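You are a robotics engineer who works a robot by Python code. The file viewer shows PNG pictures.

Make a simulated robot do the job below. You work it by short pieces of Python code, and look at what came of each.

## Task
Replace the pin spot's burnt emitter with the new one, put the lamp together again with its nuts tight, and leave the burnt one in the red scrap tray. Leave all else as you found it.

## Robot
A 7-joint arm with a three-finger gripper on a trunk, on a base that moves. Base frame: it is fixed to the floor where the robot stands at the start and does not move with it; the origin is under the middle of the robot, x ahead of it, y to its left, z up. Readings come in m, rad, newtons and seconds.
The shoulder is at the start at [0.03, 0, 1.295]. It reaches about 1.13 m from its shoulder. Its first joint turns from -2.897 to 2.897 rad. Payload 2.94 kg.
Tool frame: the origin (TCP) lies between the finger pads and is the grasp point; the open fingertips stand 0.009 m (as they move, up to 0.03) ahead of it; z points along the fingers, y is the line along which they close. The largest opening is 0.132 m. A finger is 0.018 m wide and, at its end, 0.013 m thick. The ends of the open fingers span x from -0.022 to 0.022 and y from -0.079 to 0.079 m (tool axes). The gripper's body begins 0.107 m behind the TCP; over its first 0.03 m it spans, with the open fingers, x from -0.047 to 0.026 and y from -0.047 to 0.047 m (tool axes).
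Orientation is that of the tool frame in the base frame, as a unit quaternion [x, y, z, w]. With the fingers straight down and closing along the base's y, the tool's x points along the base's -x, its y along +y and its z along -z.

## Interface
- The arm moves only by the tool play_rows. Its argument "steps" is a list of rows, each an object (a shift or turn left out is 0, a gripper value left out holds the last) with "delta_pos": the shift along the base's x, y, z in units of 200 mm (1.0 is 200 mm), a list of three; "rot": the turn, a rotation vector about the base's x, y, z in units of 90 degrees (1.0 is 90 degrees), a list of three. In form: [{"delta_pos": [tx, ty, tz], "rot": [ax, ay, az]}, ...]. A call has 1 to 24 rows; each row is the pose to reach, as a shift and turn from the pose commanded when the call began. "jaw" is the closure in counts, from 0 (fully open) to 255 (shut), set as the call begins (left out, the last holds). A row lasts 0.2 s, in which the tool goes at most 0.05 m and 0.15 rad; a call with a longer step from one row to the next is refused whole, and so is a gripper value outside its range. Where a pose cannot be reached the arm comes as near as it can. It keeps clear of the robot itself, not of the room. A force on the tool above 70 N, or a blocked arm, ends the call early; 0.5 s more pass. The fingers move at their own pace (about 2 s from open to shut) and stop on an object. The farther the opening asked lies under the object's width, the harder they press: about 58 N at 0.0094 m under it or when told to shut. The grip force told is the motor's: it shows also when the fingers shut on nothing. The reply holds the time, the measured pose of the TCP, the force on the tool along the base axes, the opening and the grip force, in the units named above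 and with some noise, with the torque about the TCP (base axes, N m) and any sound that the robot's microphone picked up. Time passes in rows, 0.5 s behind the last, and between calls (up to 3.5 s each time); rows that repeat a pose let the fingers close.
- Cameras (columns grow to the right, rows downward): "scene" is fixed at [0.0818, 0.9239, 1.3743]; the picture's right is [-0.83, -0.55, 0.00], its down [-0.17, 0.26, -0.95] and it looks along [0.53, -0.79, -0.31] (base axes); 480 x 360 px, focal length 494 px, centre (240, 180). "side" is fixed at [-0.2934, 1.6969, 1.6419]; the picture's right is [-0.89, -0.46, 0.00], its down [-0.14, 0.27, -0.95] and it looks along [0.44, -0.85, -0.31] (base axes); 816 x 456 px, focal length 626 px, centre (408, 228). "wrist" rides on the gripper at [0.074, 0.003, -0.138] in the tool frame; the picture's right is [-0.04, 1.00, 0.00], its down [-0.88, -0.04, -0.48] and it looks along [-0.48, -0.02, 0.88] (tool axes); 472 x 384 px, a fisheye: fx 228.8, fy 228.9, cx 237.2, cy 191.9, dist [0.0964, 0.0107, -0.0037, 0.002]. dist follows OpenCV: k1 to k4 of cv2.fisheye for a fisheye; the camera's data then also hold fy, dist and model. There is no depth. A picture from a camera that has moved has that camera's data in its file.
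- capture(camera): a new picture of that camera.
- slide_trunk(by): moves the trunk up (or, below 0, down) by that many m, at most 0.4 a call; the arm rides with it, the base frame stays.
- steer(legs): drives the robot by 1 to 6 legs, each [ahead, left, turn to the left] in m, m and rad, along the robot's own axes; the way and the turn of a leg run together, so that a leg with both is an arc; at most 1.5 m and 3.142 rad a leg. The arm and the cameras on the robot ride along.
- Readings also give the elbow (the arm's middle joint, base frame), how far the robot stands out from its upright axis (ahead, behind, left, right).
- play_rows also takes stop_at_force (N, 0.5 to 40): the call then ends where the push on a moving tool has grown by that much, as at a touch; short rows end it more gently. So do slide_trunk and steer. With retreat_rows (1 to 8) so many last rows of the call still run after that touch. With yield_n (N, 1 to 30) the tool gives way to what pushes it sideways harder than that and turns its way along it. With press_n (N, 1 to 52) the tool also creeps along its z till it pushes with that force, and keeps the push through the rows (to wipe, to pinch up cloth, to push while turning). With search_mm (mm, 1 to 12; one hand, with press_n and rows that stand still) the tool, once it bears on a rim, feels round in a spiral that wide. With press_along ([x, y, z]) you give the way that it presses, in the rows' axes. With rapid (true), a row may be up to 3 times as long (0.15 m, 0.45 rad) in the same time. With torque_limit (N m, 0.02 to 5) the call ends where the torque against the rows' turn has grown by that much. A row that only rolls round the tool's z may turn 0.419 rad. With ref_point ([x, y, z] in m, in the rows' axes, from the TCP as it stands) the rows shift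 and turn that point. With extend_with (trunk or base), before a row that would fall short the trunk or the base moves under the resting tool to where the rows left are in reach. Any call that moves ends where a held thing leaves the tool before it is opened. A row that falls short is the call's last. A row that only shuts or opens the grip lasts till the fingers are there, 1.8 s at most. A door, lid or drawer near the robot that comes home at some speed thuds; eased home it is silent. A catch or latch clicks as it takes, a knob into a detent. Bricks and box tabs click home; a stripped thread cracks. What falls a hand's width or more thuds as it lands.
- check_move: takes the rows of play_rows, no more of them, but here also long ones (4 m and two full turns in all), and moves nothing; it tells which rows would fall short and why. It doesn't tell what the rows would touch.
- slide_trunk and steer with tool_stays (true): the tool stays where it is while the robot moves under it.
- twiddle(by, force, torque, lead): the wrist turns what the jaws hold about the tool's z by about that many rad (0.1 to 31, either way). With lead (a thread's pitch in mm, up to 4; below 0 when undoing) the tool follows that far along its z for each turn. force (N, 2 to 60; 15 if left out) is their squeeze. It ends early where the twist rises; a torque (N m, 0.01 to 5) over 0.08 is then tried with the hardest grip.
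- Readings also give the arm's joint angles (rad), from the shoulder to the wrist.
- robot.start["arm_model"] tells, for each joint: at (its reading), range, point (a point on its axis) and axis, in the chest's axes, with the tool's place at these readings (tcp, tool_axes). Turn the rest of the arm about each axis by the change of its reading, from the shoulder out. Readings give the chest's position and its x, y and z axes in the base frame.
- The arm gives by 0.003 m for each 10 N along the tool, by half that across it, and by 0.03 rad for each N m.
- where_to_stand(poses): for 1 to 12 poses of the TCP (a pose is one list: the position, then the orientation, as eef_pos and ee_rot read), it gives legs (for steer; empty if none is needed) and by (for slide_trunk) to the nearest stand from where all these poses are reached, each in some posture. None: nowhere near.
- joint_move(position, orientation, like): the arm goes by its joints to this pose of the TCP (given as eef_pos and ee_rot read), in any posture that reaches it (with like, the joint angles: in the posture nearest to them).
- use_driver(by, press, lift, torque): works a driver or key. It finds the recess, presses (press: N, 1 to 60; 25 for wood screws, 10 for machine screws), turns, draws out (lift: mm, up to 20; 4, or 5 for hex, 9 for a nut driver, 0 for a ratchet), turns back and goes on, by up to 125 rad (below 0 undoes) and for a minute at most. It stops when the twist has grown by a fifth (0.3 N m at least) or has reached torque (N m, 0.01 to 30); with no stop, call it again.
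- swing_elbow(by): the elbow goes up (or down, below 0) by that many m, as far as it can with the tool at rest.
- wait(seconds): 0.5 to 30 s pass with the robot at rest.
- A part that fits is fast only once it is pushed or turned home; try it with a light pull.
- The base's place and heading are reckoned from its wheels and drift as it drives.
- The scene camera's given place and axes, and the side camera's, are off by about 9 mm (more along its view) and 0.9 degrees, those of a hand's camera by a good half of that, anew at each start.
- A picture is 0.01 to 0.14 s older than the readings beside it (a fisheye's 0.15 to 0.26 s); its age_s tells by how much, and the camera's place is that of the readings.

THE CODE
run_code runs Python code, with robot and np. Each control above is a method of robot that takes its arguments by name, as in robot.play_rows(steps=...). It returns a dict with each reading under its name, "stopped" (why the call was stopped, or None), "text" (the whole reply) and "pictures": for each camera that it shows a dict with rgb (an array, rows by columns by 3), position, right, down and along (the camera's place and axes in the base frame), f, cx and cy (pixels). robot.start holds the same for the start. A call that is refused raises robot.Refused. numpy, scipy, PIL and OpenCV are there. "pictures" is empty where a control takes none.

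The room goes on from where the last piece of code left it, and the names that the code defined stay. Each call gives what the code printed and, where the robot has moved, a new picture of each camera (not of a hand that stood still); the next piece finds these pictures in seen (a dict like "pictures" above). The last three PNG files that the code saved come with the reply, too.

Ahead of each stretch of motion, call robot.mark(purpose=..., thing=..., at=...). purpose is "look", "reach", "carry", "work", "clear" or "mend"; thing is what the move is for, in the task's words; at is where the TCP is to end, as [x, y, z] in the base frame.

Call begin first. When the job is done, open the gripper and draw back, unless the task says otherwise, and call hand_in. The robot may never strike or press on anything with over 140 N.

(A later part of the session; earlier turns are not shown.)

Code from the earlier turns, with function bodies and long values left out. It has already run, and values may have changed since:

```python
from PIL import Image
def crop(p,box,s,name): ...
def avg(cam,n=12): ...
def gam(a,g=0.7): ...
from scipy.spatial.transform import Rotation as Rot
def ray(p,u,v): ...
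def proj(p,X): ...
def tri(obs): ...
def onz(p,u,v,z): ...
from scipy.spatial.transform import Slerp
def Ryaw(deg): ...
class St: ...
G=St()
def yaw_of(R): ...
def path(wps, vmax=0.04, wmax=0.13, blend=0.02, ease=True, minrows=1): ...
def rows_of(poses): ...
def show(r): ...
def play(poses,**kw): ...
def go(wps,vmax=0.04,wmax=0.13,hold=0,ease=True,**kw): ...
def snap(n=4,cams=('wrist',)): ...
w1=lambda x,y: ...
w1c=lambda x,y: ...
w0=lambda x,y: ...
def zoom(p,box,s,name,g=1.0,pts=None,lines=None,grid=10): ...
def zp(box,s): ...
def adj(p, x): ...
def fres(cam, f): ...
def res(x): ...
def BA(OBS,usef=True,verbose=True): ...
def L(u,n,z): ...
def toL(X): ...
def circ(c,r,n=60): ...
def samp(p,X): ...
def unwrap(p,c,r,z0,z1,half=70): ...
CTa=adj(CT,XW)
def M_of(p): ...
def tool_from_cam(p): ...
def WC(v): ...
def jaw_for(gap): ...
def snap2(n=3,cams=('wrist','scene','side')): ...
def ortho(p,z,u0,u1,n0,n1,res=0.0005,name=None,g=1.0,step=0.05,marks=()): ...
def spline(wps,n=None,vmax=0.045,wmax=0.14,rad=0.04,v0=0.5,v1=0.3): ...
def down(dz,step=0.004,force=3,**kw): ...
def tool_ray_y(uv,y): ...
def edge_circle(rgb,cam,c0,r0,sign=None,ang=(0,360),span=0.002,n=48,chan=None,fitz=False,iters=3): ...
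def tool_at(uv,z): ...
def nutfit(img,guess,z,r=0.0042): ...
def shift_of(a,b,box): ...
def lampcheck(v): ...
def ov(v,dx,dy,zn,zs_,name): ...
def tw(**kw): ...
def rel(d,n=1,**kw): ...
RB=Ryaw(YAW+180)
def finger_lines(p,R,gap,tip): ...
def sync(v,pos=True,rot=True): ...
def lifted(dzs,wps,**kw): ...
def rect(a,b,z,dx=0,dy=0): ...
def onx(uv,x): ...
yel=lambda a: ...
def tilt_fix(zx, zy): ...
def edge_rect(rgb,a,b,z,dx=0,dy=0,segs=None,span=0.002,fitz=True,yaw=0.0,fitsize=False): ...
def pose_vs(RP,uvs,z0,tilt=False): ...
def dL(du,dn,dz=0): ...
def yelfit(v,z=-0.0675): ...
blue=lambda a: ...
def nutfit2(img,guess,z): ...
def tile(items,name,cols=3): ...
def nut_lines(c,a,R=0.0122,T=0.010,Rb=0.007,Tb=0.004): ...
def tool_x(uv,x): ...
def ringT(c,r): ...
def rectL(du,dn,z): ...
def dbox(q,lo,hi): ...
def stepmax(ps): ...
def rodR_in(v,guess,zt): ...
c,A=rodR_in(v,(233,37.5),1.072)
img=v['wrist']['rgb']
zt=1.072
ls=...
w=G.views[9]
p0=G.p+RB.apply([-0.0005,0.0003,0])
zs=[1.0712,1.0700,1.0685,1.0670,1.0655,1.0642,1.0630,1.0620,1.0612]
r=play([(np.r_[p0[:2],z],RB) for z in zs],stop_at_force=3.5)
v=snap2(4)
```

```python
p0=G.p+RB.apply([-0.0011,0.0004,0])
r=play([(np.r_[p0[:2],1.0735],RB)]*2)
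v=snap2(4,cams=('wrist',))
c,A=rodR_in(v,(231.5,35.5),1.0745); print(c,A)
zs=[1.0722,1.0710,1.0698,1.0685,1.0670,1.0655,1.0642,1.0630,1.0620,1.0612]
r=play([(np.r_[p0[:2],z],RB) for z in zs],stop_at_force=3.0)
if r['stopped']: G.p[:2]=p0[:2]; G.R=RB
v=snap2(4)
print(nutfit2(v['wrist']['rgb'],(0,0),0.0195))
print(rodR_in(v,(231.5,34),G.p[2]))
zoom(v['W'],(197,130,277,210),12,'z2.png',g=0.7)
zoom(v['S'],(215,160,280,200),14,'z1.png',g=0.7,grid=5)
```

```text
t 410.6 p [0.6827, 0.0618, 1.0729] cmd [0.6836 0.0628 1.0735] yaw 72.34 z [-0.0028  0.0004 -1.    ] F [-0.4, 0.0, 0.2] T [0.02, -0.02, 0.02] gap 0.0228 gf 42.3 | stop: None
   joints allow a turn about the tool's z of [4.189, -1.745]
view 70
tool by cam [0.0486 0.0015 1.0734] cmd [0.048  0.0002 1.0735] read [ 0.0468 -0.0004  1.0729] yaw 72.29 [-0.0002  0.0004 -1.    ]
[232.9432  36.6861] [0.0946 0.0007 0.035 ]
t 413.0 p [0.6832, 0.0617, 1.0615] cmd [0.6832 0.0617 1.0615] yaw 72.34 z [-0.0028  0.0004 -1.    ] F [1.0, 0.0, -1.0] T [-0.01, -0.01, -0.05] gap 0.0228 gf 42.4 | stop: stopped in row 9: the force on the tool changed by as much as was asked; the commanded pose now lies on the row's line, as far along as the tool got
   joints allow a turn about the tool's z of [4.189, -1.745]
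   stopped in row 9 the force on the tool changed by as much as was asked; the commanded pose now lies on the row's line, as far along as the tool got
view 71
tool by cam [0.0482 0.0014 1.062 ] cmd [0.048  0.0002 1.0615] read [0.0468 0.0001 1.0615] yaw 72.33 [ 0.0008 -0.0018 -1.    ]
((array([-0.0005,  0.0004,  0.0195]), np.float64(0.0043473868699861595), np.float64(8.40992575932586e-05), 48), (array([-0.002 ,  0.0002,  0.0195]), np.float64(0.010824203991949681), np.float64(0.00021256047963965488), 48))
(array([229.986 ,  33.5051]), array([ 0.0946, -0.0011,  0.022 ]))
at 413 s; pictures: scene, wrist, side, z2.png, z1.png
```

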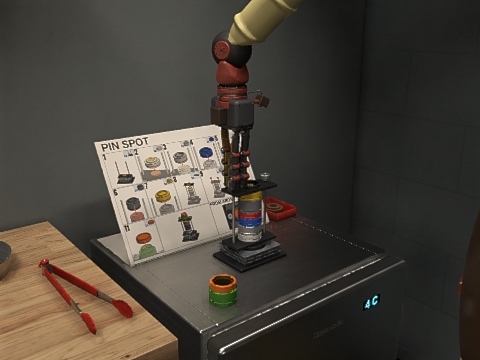

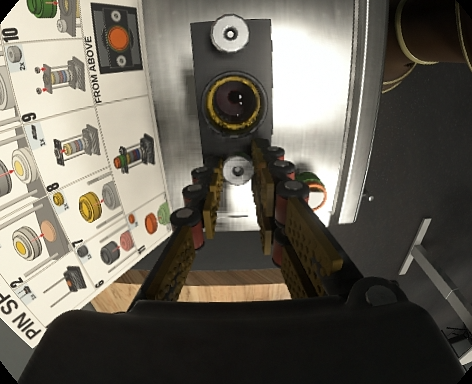

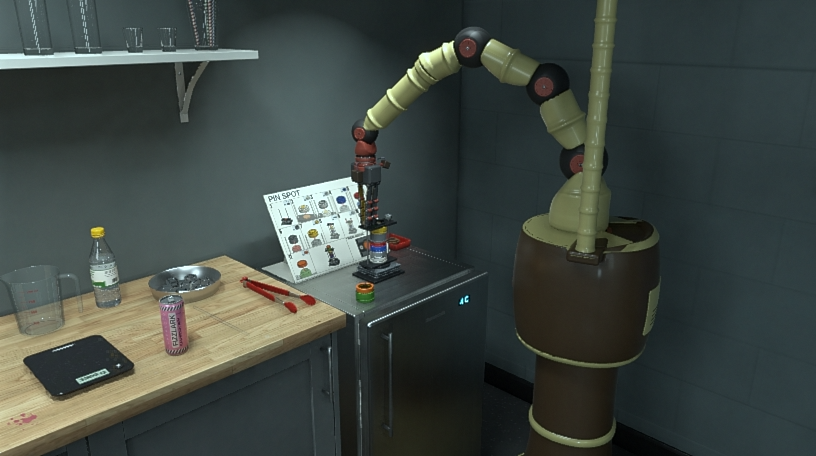

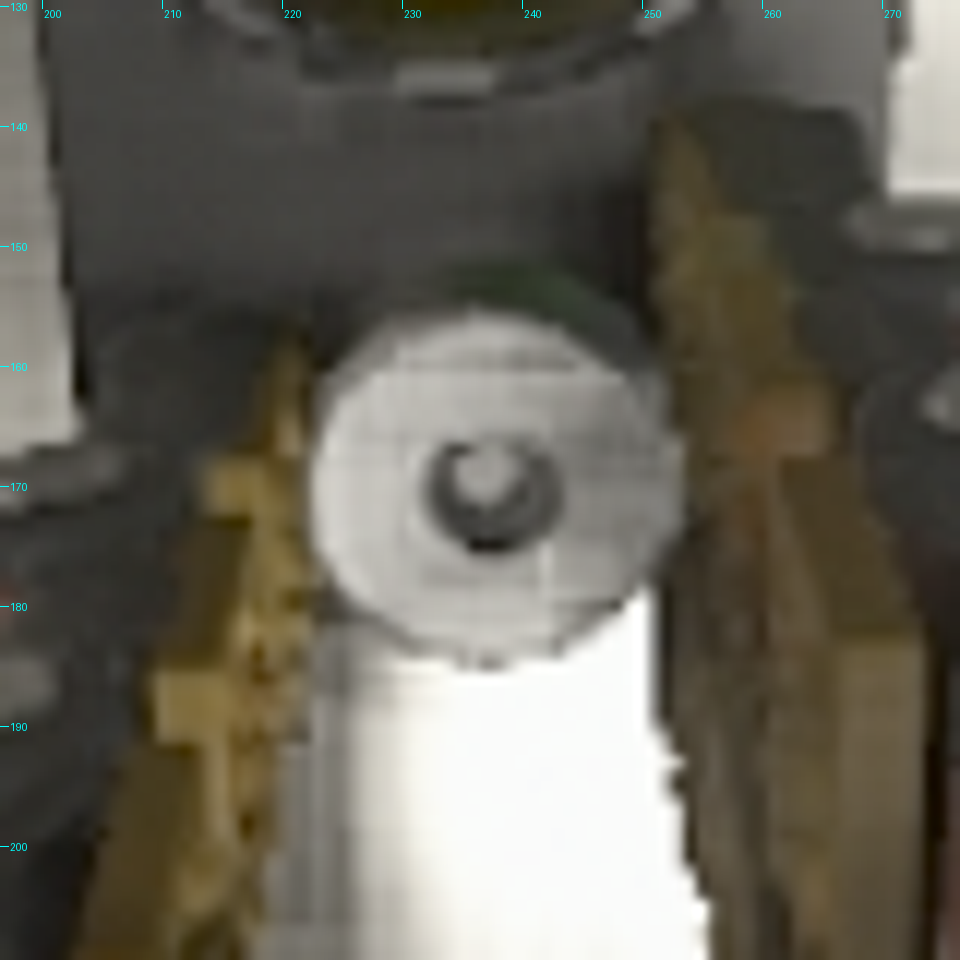

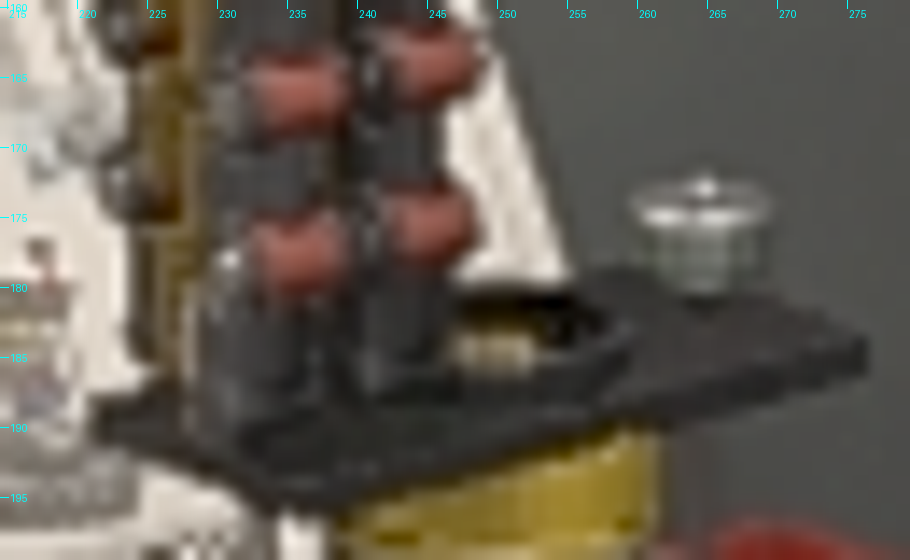

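```python
robot.mark(purpose="work",thing="left nut",at=list(L(0.048,0.0005,1.065)))
r=play([(G.p,G.R)],jaw=jaw_for(0.032))
p0=G.p+RB.apply([-0.0004,-0.0004,0])
r=play([(np.r_[p0[:2],1.0672],RB)]*2)
v=snap2(4); vL0=v
print(nutfit2(v['wrist']['rgb'],(0,0),0.0252))
zoom(v['W'],(197,130,277,210),12,'z2.png',g=0.7)
```

```text
t 413.7 p [0.684, 0.0619, 1.0622] cmd [0.6836 0.0628 1.0615] yaw 72.75 z [-0.0016 -0.0012 -1.    ] F [-0.8, -0.5, -0.3] T [0.0, 0.01, 0.03] gap 0.032 gf 1.3 | stop: None
   mean force [-0.22, 0.09, -0.06]
   joints allow a turn about the tool's z of [4.189, -1.745]
t 414.4 p [0.6828, 0.0635, 1.0674] cmd [0.6841 0.0631 1.0672] yaw 72.75 z [-0.0016 -0.0012 -1.    ] F [-0.5, 0.4, -0.3] T [0.04, 0.01, 0.02] gap 0.0316 gf 0.0 | stop: None
   joints allow a turn about the tool's z of [4.189, -1.745]
view 72
tool by cam [0.0495 0.0007 1.0667] cmd [0.0484 0.0006 1.0672] read [ 0.0484 -0.0008  1.0674] yaw 72.78 [-0.0001 -0.0009 -1.    ]
((array([-0.0001,  0.0006,  0.0252]), np.float64(0.004492312015265907), np.float64(0.00010564557016310348), 48), (array([-0.0011,  0.0011,  0.0252]), np.float64(0.011308223998723528), np.float64(0.00019869729368244063), 48))
at 414 s; pictures: scene, wrist, side, z2.png
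```

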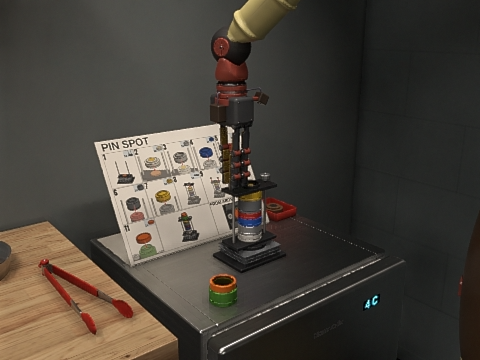

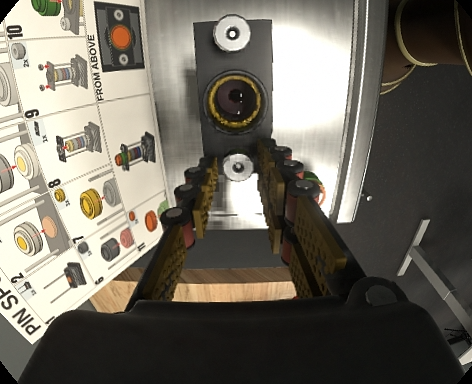

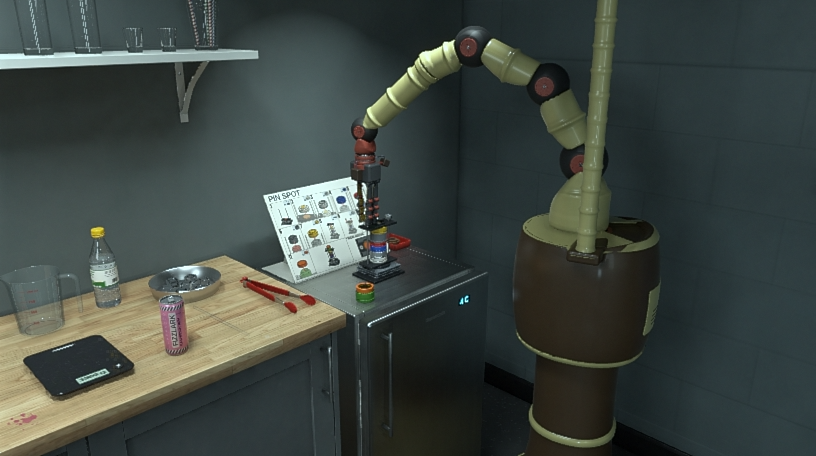

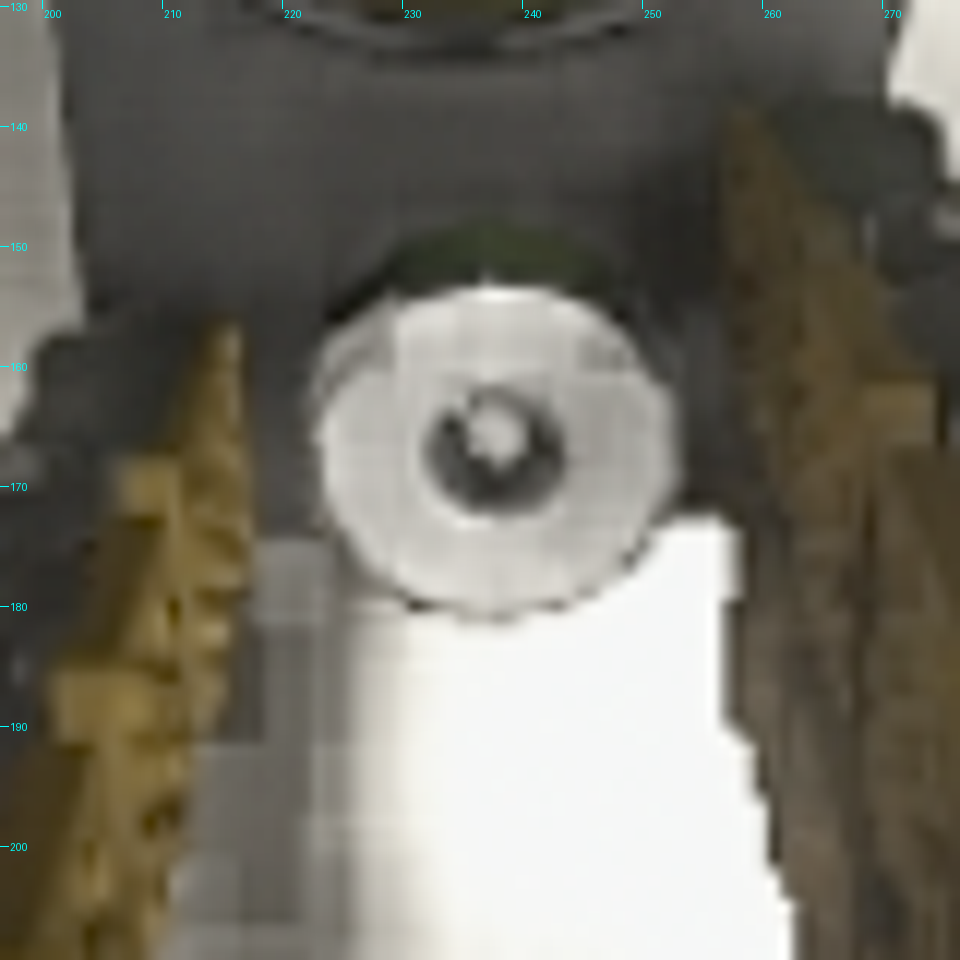

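```python
r=tw(by=13.0,force=15,lead=0.6)
print(r['text'])
v=snap2(4)
print(nutfit2(v['wrist']['rgb'],(0,0),0.026))
zoom(v['W'],(197,130,277,210),12,'z2.png',g=0.7)
zoom(v['S'],(215,160,280,200),14,'z1.png',g=0.7,grid=5)
```

```text
t 453.4 p [0.6815, 0.0608, 1.0656] cmd [0.6815 0.0608 1.0656] yaw -132.61 z [-0.015   0.0043 -0.9999] F [-0.4, 0.7, -0.5] T [0.01, -0.02, 0.02] gap 0.0347 gf 0.2 | stop: None
   mean force [-0.62, -0.57, 0.1]
   fingers rolled 13.003
   strokes 5
time: 453.4
eef_pos: [0.6815, 0.0608, 1.0656]
ee_rot: [0.916, 0.402, -0.006, -0.005]
ft_force: [-0.4, 0.7, -0.5]
mean force: [-0.62, -0.57, 0.1]
wrist_torque: [0.01, -0.02, 0.02]
finger_gap: 0.0347
gripper_force: 0.2
joint angles: [-0.089, 0.496, 0.48, 1.321, 0.007, 0.853, 2.398]
elbow: [0.345, 0.0286, 1.5855]
trunk travel left (down, up): [-0.358, 0.182]
robot x, y, heading: [0.0002, 0.0017, 0.001]
stands out: [0.76, 0.27, 0.273, 0.27]
chest position: [0.0074, 0.0011, 1.2927]
chest axes: [[1.0, 0.0, -0.0058], [0.0, 1.0, -0.0014], [0.0058, 0.0014, 1.0]]
fingers rolled: 13.003
strokes: 5
view 73
tool by cam [ 0.0476 -0.0001  1.0651] cmd [ 0.0454 -0.0012  1.0656] read [ 0.0454 -0.0012  1.0656] yaw -132.37 [-0.0161  0.0028 -0.9999]
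((array([-0.0008, -0.0003,  0.026 ]), np.float64(0.004309612960298808), np.float64(0.00015529744583790217), 48), (array([-0.0013,  0.0002,  0.026 ]), np.float64(0.01105078808349714), np.float64(0.0001429040411337545), 48))
at 453 s; pictures: scene, wrist, side, z2.png, z1.png
```

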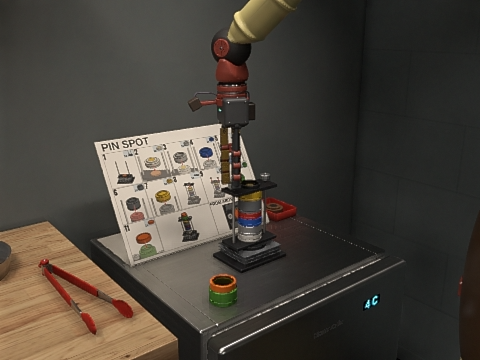

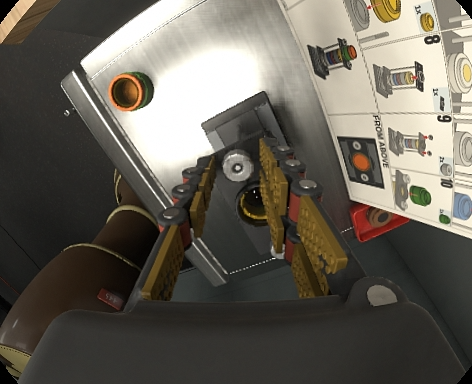

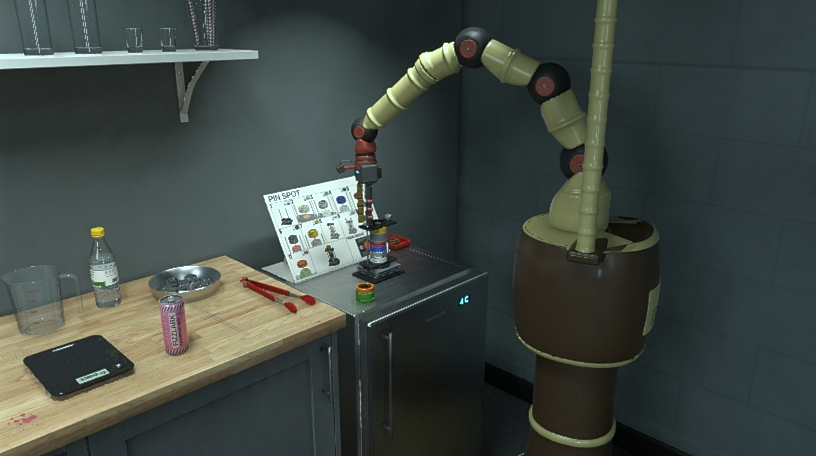

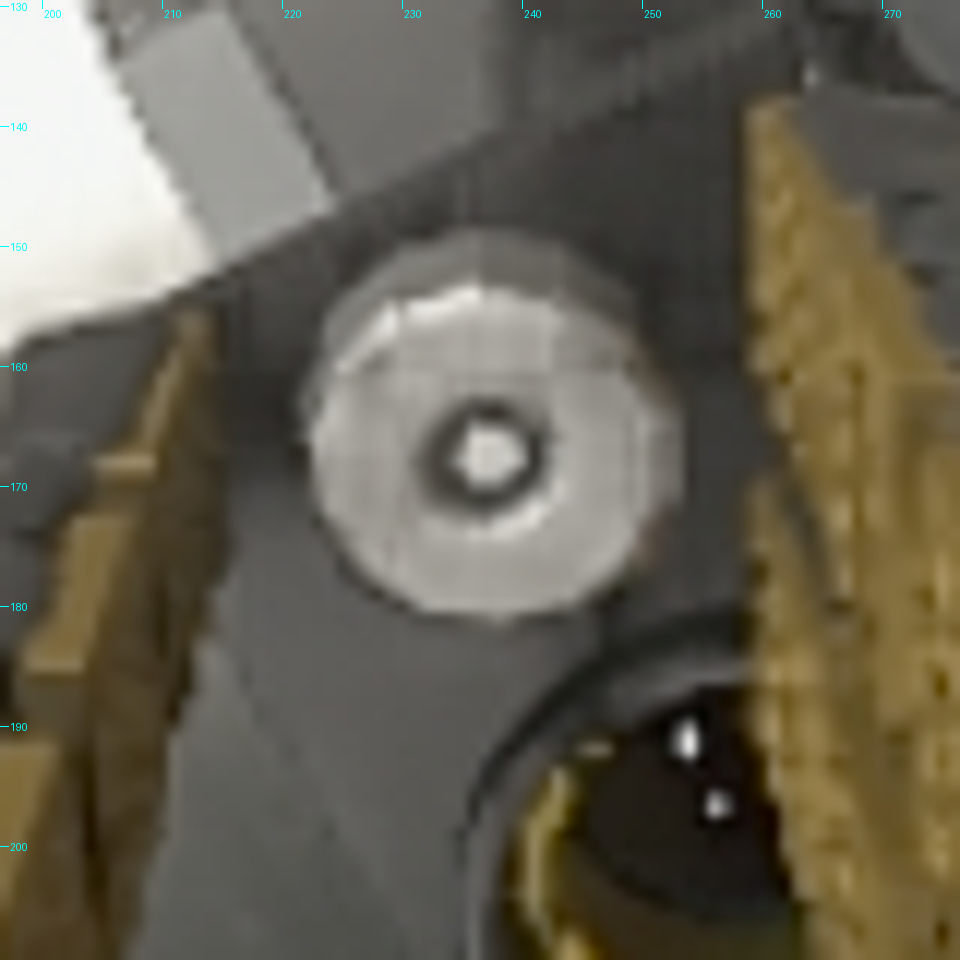

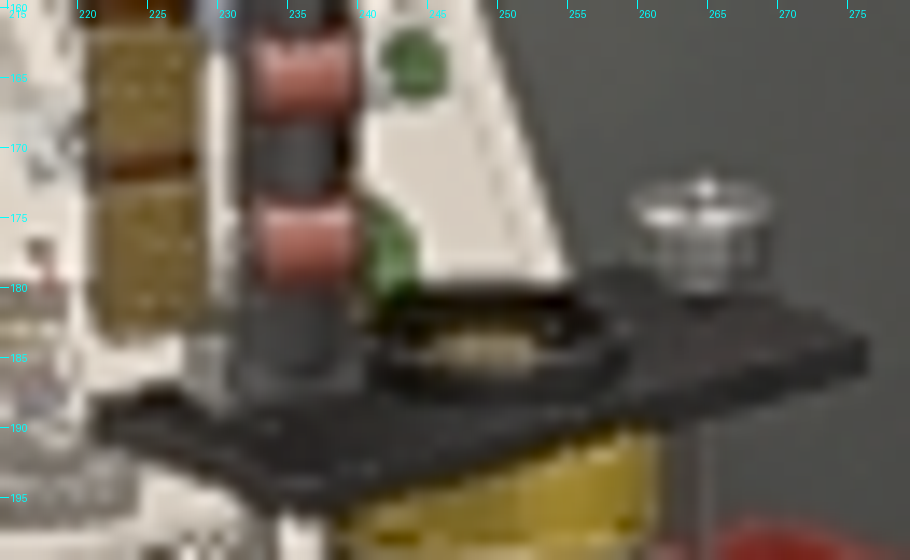

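```python
sync(v)
Rn=Ryaw(yaw_of(G.R))
pn=G.p+Rn.apply([-0.0004,-0.0002,0]); pn[2]=1.0665
r=play([(pn,Rn)])
r=tw(by=17.0,force=15,lead=0.5)
print(r['text'])
v=snap2(4)
print(nutfit2(v['wrist']['rgb'],(0,0),0.027))
zoom(v['W'],(197,130,277,210),12,'z2.png',g=0.7)
zoom(v['S'],(215,160,280,200),14,'z1.png',g=0.7,grid=5)
```

```text
t 454.1 p [0.6817, 0.0597, 1.0684] cmd [0.6819 0.0615 1.0665] yaw -132.61 z [ 0.0047  0.0042 -1.    ] F [-0.1, 0.7, -0.9] T [0.02, 0.0, 0.0] gap 0.0347 gf 0.0 | stop: None
   joints allow a turn about the tool's z of [0.524, -5.411]
t 520.1 p [0.6831, 0.0606, 1.0659] cmd [0.6831 0.0606 1.0659] yaw -26.60 z [ 0.0054 -0.0033 -1.    ] F [-0.4, -0.7, 0.1] T [-0.03, 0.02, -0.02] gap 0.0347 gf 0.1 | stop: None
   mean force [0.26, 0.15, 0.12]
   fingers rolled 17.0
   strokes 7
time: 520.1
eef_pos: [0.6831, 0.0606, 1.0659]
ee_rot: [0.23, 0.973, -0.001, 0.003]
ft_force: [-0.4, -0.7, 0.1]
mean force: [0.26, 0.15, 0.12]
wrist_torque: [-0.03, 0.02, -0.02]
finger_gap: 0.0347
gripper_force: 0.1
joint angles: [-0.093, 0.476, 0.503, 1.323, -0.005, 0.829, 0.56]
elbow: [0.3361, 0.0304, 1.5837]
trunk travel left (down, up): [-0.358, 0.182]
robot x, y, heading: [0.0002, 0.0017, 0.001]
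stands out: [0.736, 0.27, 0.273, 0.27]
chest position: [0.0066, 0.0024, 1.2936]
chest axes: [[1.0, 0.0, -0.0055], [0.0, 1.0, -0.0014], [0.0055, 0.0014, 1.0]]
fingers rolled: 17.0
strokes: 7
view 74
tool by cam [0.0471 0.0005 1.0661] cmd [0.0457 0.0004 1.0659] read [0.0457 0.0004 1.0659] yaw -26.40 [ 0.0062 -0.0065 -1.    ]
((array([-0.0005,  0.0004,  0.027 ]), np.float64(0.004405949307381052), np.float64(7.824314365312843e-05), 48), (array([-0.002 ,  0.0004,  0.027 ]), np.float64(0.011400028913281762), np.float64(0.0001956252928310134), 48))
at 520 s; pictures: scene, wrist, side, z2.png, z1.png
```

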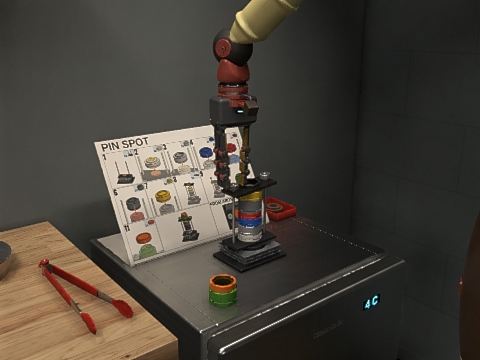

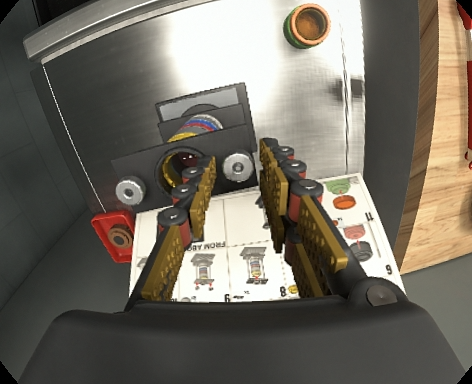

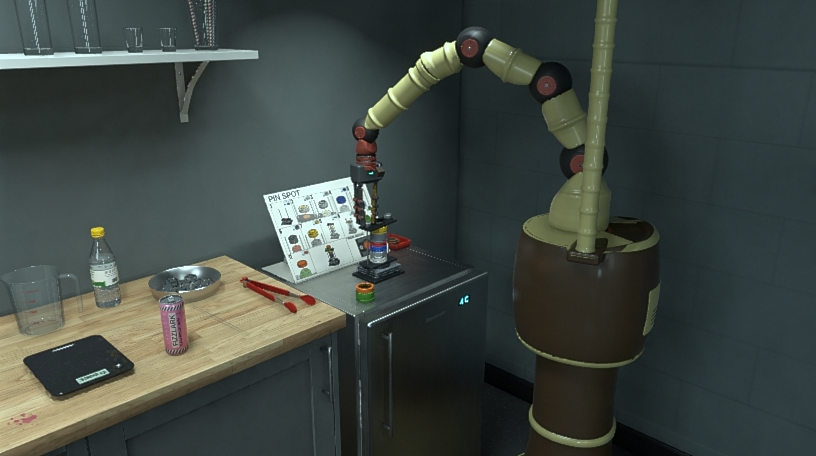

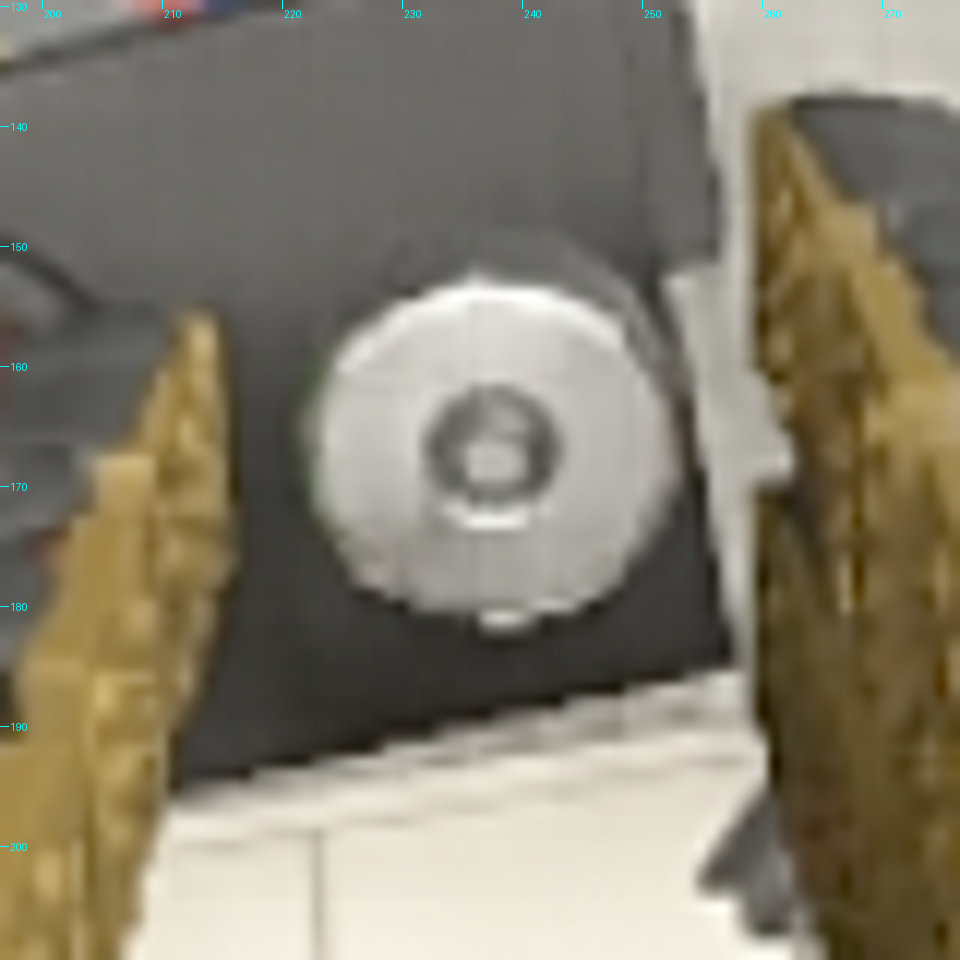

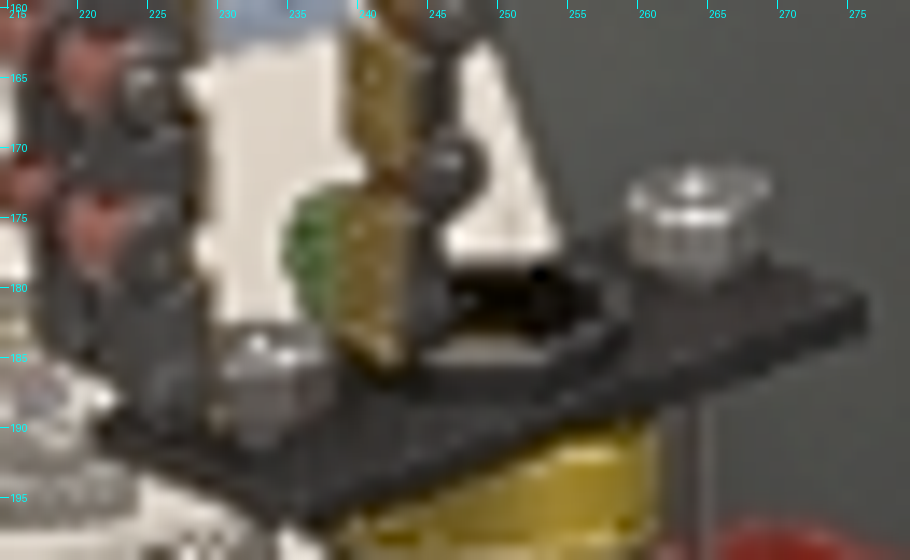

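```python
def edge_y(img,cols,y0,y1):
    out=[]
    for x in cols:
        c=img[y0:y1,x].astype(float).mean(1); k=int(np.argmin(c)); lo=c[k]; hi=np.median(c[-3:]); th=(lo+hi)/2
        j=k
        while j<len(c)-1 and c[j+1]<th: j+=1
        out.append(y0+j+(th-c[j])/(c[j+1]-c[j]) if j<len(c)-1 else np.nan)
    return np.array(out)
def plate_tilt(w):
    img=w['S']['rgb']
    R_=edge_y(img,range(268,276),179,194); Lf=edge_y(img,range(223,231),187,198)
    return R_.mean(),Lf.mean()
v=snap2(10)
for nm,w in (('tight ref',G.views[5]),('view47',G.views[47]),('view59',G.views[59]),('view63',G.views[63]),('view73',G.views[73]),('now',v)):
    print(nm,np.round(plate_tilt(w),2))
box=(215,160,280,202)
ims=[zoom(w['S'],box,12,'z1.png',g=0.7,grid=5) for w in (G.views[5],v)]
im=Image.new('RGB',(ims[0].width,ims[0].height*2)); im.paste(ims[0],(0,0)); im.paste(ims[1],(0,ims[0].height)); im.save('z1.png')
for l in G.log:
    if 60<l.get('time',0)<290 or 20<l.get('time',0)<30: print(l.get('time'),l.get('wrist_torque'),l.get('fingers rolled'),l.get('strokes'),str(l.get('stopped'))[:100])
```

```text
view 75
tool by cam [0.0471 0.0005 1.0661] cmd [0.0457 0.0004 1.0659] read [0.0457 0.0004 1.0659] yaw -26.40 [ 0.0062 -0.0065 -1.    ]
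tight ref [187.79 193.2 ]
view47 [187.7  193.06]
view59 [187.68 193.05]
view63 [187.67 193.06]
view73 [187.66 193.08]
now [185.18 194.02]
20.3 [-0.02, 0.04, -0.01] None None None
21.5 [0.0, 0.01, 0.01] None None None
22.6 [0.03, 0.02, -0.05] None None None
23.5 [-0.01, 0.0, -0.28] None None None
25.7 [0.07, -0.06, -0.2] None None None
26.9 [0.03, 0.0, -0.03] None None None
77.0 [0.01, 0.0, 0.02] -12.566 6 None
77.5 [-0.13, 0.07, -0.03] None None None
131.2 [-0.05, 0.01, -0.04] -13.09 5 it has come off its thread and is still held
135.1 [0.03, -0.01, -0.03] None None None
136.5 [0.02, 0.0, 0.02] None None stopped in row 4: the force on the tool changed by as much as was asked; the commanded pose now lies
137.3 [-0.01, 0.01, 0.0] None None None
140.6 [0.0, -0.02, -0.01] None None None
141.7 [0.01, 0.0, 0.05] None None None
214.1 [-0.02, 0.0, -0.02] -18.326 7 None
276.3 [-0.04, 0.03, 0.0] -10.856 6 it has come off its thread and is still held
281.3 [0.02, 0.0, 0.0] None None None
282.6 [0.01, -0.01, 0.0] None None stopped in row 4: the force on the tool changed by as much as was asked; the commanded pose now lies
283.5 [0.03, 0.01, 0.02] None None None
287.1 [0.02, -0.01, 0.02] None None None
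288.0 [-0.01, 0.0, 0.01] None None None
289.2 [0.04, -0.02, 0.04] None None None
at 520 s; pictures: z1.png
```

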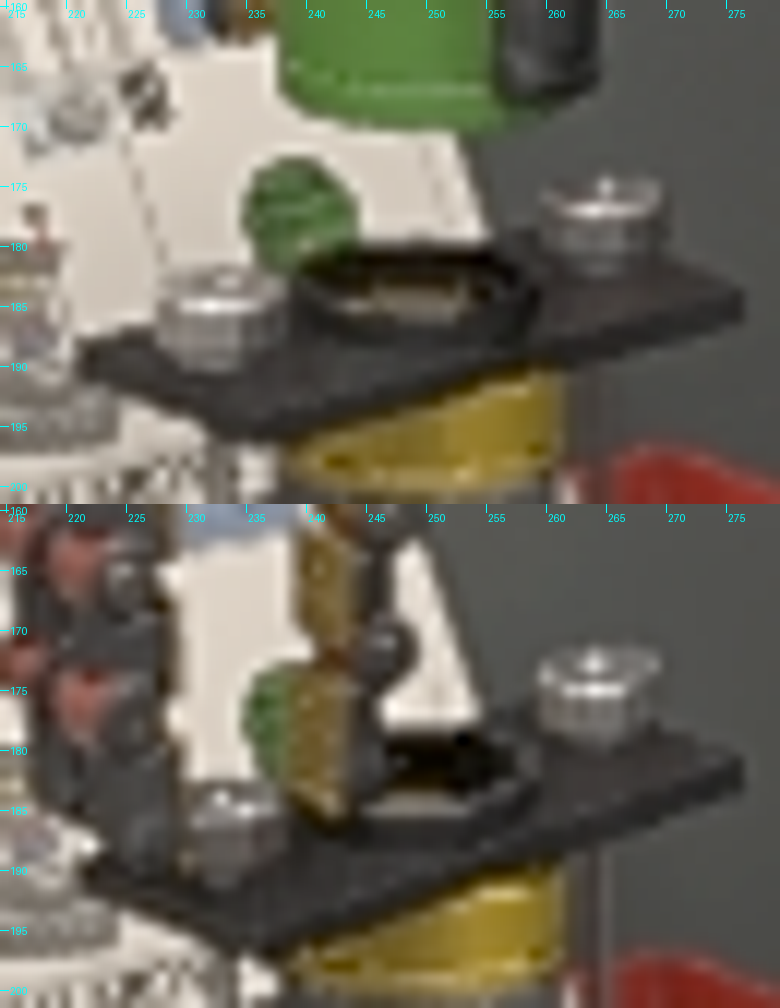

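```python
robot.mark(purpose="mend",thing="left nut, to level the plate",at=list(G.p))
sync(v)
y0=yaw_of(G.R); Rn=Ryaw(y0)
pn=G.p+Rn.apply([-0.0003,0.0002,0]); pn[2]=1.0658
r=play([(pn,Rn)],jaw=jaw_for(0.0200))
r=play([(pn,Rn)])  if r['gripper_force']<5 else r
r=play([(pn+[0,0,0.00005*(i+1)],Ryaw(y0+20*(i+1))) for i in range(6)],torque_limit=0.3)
v=snap2(10); print(np.round(plate_tilt(v),2))
zoom(v['S'],box,12,'z1.png',g=0.7,grid=5)
zoom(v['W'],(197,130,277,210),10,'z2.png',g=0.7)
```

```text
t 521.0 p [0.6815, 0.0615, 1.0647] cmd [0.6837 0.0613 1.0658] yaw -26.60 z [ 0.0005  0.0019 -1.    ] F [1.4, -0.6, 0.1] T [0.0, -0.05, -0.01] gap 0.0231 gf 17.6 | stop: None
   joints allow a turn about the tool's z of [2.443, -3.491]
t 522.9 p [0.6815, 0.0617, 1.0651] cmd [0.6837 0.0613 1.0661] yaw 93.65 z [-0.0099  0.0011 -0.9999] F [-0.6, 2.9, 2.4] T [0.07, -0.07, -0.01] gap 0.0231 gf 16.4 | stop: None
   joints allow a turn about the tool's z of [4.538, -1.396]
view 76
tool by cam [0.0483 0.001  1.065 ] cmd [0.0466 0.0008 1.0661] read [ 0.0463 -0.0015  1.0651] yaw 93.73 [-0.0083  0.0012 -1.    ]
[185.89 193.81]
at 523 s; pictures: scene, wrist, side, z1.png, z2.png
```

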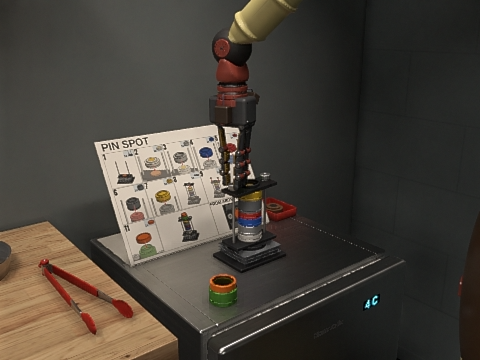

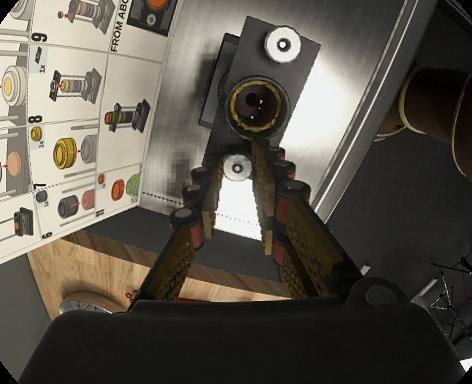

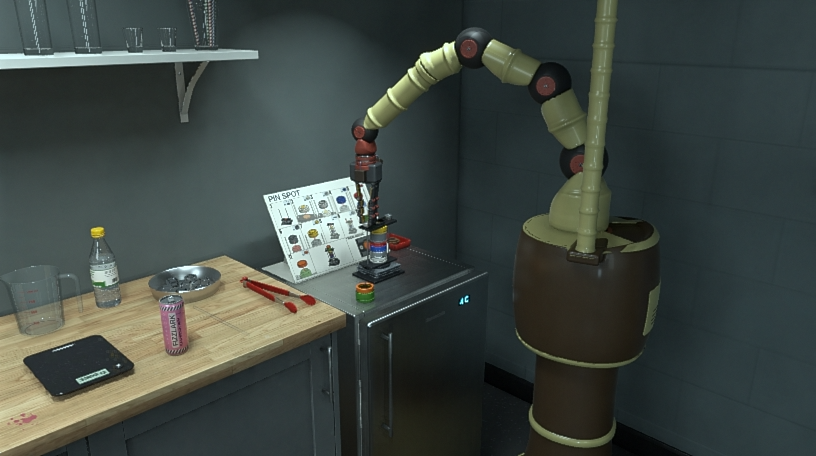

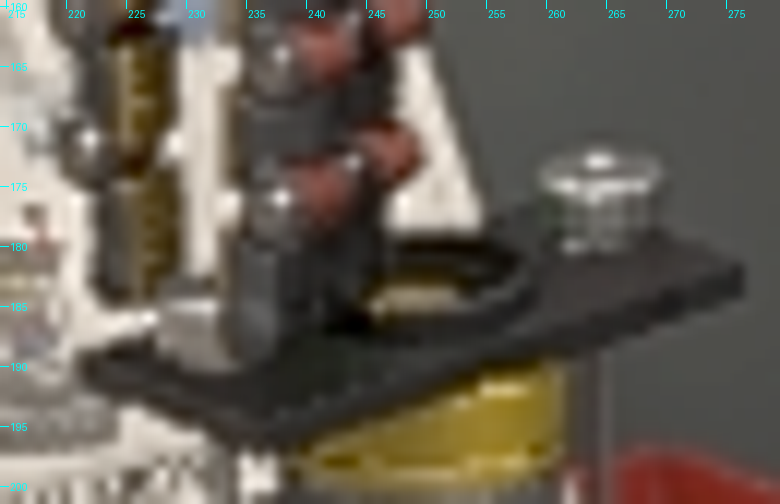

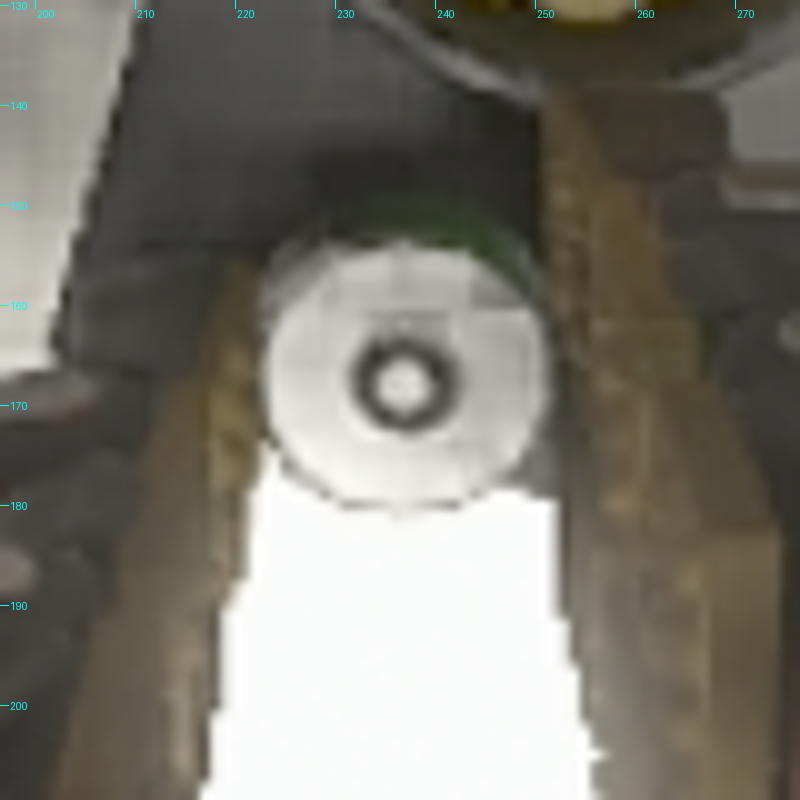

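```python
y1=yaw_of(G.R); pn=G.p+[0.0003,0,0.0007]
r=play([(G.p,G.R)],jaw=jaw_for(0.033))
r=play([(pn,Ryaw(y1-22.5*(i+1))) for i in range(6)]+[(pn,Ryaw(y1-150))])
v=snap2(4,cams=('wrist',)); f=nutfit2(v['wrist']['rgb'],(0,0),0.027); print(f)
y2=y1-150
pn=pn+G.R.apply([0.6*(f[0][0][0]+0.0005),0.6*f[0][0][1],0])
r=play([(pn,G.R)],jaw=jaw_for(0.0200))
r=play([(pn+[0,0,0.00005*(i+1)],Ryaw(y2+190/9*(i+1))) for i in range(9)],torque_limit=0.3)
v=snap2(10); print(np.round(plate_tilt(v),2))
zoom(v['S'],box,12,'z1.png',g=0.7,grid=5)
zoom(v['W'],(197,130,277,210),10,'z2.png',g=0.7)
```

```text
t 523.8 p [0.6813, 0.0606, 1.0657] cmd [0.6837 0.0613 1.0661] yaw 93.24 z [-0.0068 -0.0101 -0.9999] F [1.0, -1.0, 1.7] T [-0.08, 0.02, 0.02] gap 0.0329 gf 0.0 | stop: None
   mean force [0.98, 1.05, 1.53]
   joints allow a turn about the tool's z of [4.538, -1.396]
t 525.8 p [0.6839, 0.0609, 1.0663] cmd [0.684  0.0613 1.0668] yaw -56.97 z [ 0.0011  0.0062 -1.    ] F [-0.6, 0.1, 0.4] T [0.02, -0.01, 0.01] gap 0.0329 gf 0.1 | stop: None
   joints allow a turn about the tool's z of [1.92, -4.014]
view 77
tool by cam [0.0485 0.0013 1.0664] cmd [0.0467 0.001  1.0668] read [0.0463 0.001  1.0663] yaw -56.86 [ 0.0019  0.0046 -1.    ]
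((array([ 0.0004, -0.0009,  0.027 ]), np.float64(0.004211900784488464), np.float64(7.898582193032604e-05), 48), (array([-0.0006, -0.0005,  0.027 ]), np.float64(0.011587685587261743), np.float64(0.00012586394819397682), 48))
t 526.7 p [0.682, 0.06, 1.0662] cmd [0.6833 0.0614 1.0668] yaw -56.97 z [-0.0026  0.0037 -1.    ] F [-3.3, -2.9, -0.2] T [-0.03, 0.06, 0.01] gap 0.0232 gf 15.9 | stop: None
   joints allow a turn about the tool's z of [1.92, -4.014]
t 528.9 p [0.6817, 0.0614, 1.0665] cmd [0.6833 0.0614 1.0673] yaw 133.44 z [-0.0053 -0.0021 -1.    ] F [-0.2, 2.1, 0.1] T [0.07, 0.0, 0.01] gap 0.0232 gf 15.1 | stop: None
   joints allow a turn about the tool's z of [5.236, -0.698]
view 78
tool by cam [0.0494 0.0001 1.0664] cmd [0.0466 0.0003 1.0673] read [ 0.0461 -0.0012  1.0665] yaw 133.46 [-0.004  -0.0004 -1.    ]
[187.21 193.26]
at 529 s; pictures: scene, wrist, side, z1.png, z2.png
```

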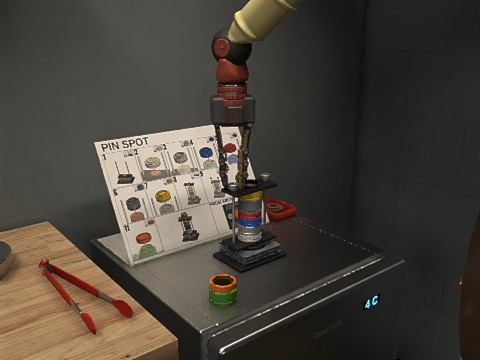

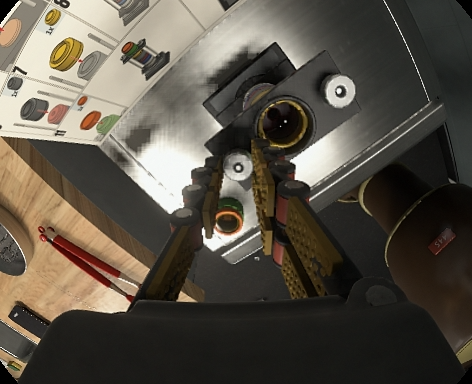

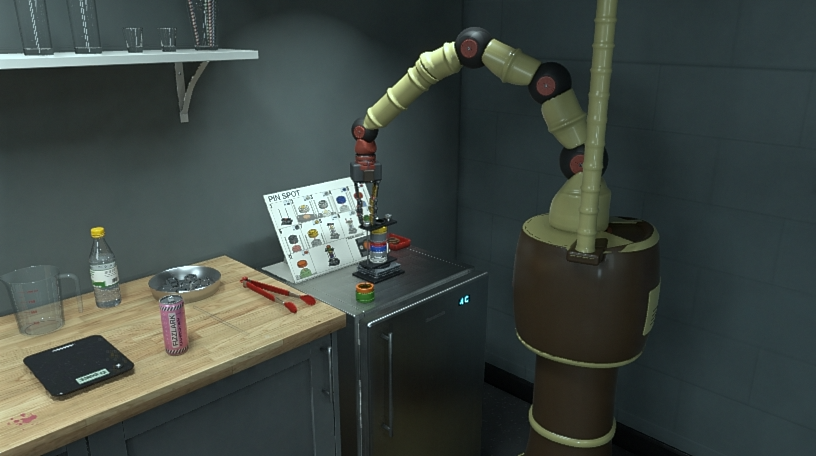

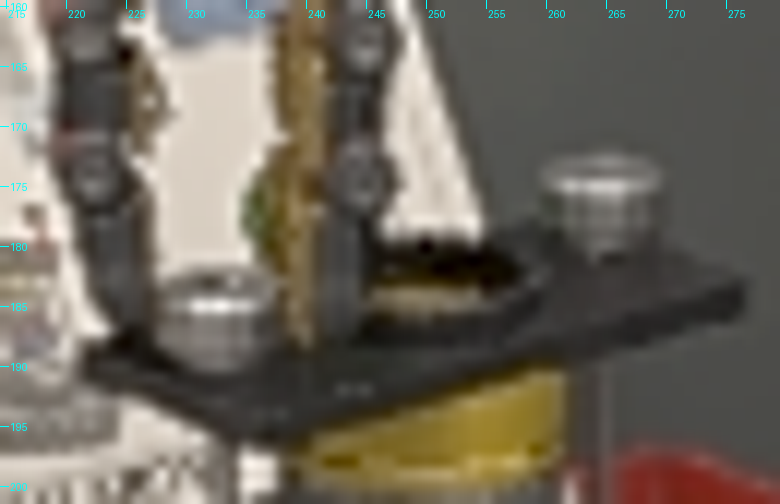

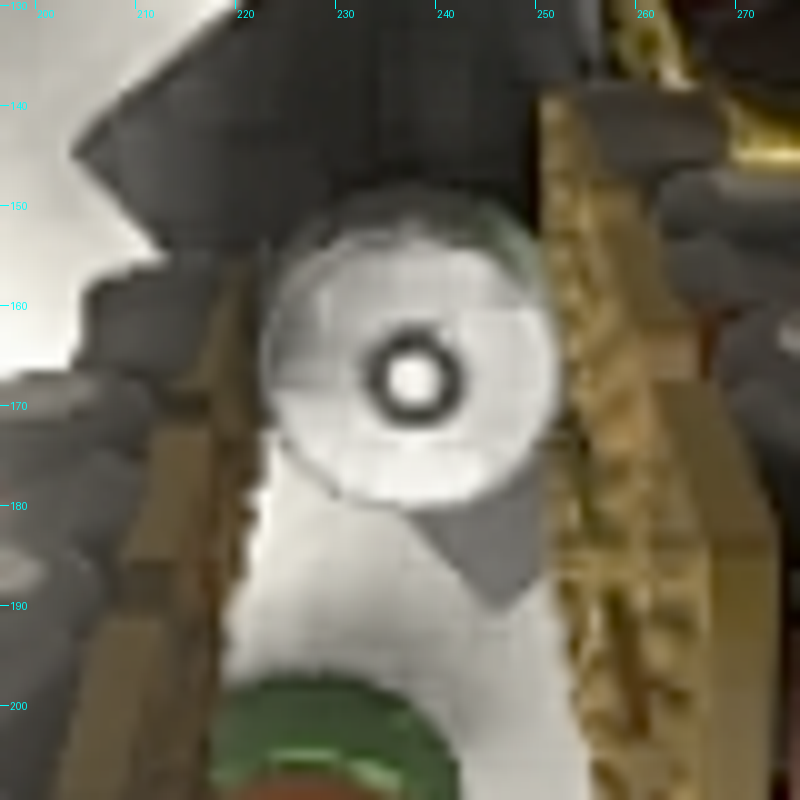

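```python
robot.mark(purpose="reach",thing="right nut",at=list(L(-0.0475,0.0008,1.0675)))
r=play([(G.p,G.R)],jaw=jaw_for(0.036))
Rn=Ryaw(102.55)
sl4=Slerp([0,1],Rot.concatenate([G.R,Rn]))
pl=toL(G.p)
wps=[(L(pl[0],pl[1],1.094),G.R),(L(-0.0475,0.0008,1.098),Rn),(L(-0.0475,0.0008,1.0685),Rn)]
ps=spline(wps,vmax=0.025,wmax=0.125,rad=0.015,v0=0.4,v1=0.25); print(len(ps),stepmax(ps),[toL(p).round(3).tolist() for p,R in ps])
r=play(ps+[ps[-1]])
v=snap2(6); print(np.round(plate_tilt(v),2))
print(nutfit2(v['wrist']['rgb'],(0,0),0.0262))
zoom(v['S'],box,12,'z1.png',g=0.7,grid=5)
zoom(v['W'],(197,130,277,210),10,'z2.png',g=0.7)
```

```text
t 529.9 p [0.6826, 0.0614, 1.0657] cmd [0.6833 0.0614 1.0673] yaw 133.33 z [-0.0053 -0.0021 -1.    ] F [-0.6, 0.6, -0.4] T [0.0, -0.02, -0.01] gap 0.0356 gf 0.1 | stop: None
   mean force [0.17, 1.0, -0.51]
   joints allow a turn about the tool's z of [5.236, -0.698]
9 (np.float64(0.0198381739769226), 0.11381301035736026) [[0.047, 0.0, 1.076], [0.039, 0.0, 1.093], [0.023, 0.0, 1.095], [0.003, 0.001, 1.096], [-0.017, 0.001, 1.097], [-0.036, 0.001, 1.097], [-0.047, 0.001, 1.087], [-0.048, 0.001, 1.074], [-0.048, 0.001, 1.068]]
t 532.3 p [0.6553, -0.0308, 1.0704] cmd [ 0.6555 -0.0285  1.0685] yaw 102.34 z [-0.0084 -0.0009 -1.    ] F [-0.7, -0.3, 0.0] T [0.0, 0.03, 0.0] gap 0.0356 gf 0.0 | stop: None
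   joints allow a turn about the tool's z of [4.712, -1.047]
view 79
tool by cam [-0.0469  0.0024  1.0696] cmd [-0.0475  0.0008  1.0685] read [-0.0498  0.0013  1.0704] yaw 102.34 [-0.0059 -0.001  -1.    ]
[187.24 193.28]
((array([-0.0024, -0.0006,  0.0262]), np.float64(0.00434763735960318), np.float64(8.215443621118704e-05), 48), (array([-0.0031, -0.0007,  0.0262]), np.float64(0.011176594059066217), np.float64(8.869770233931647e-05), 48))
at 532 s; pictures: scene, wrist, side, z1.png, z2.png
```

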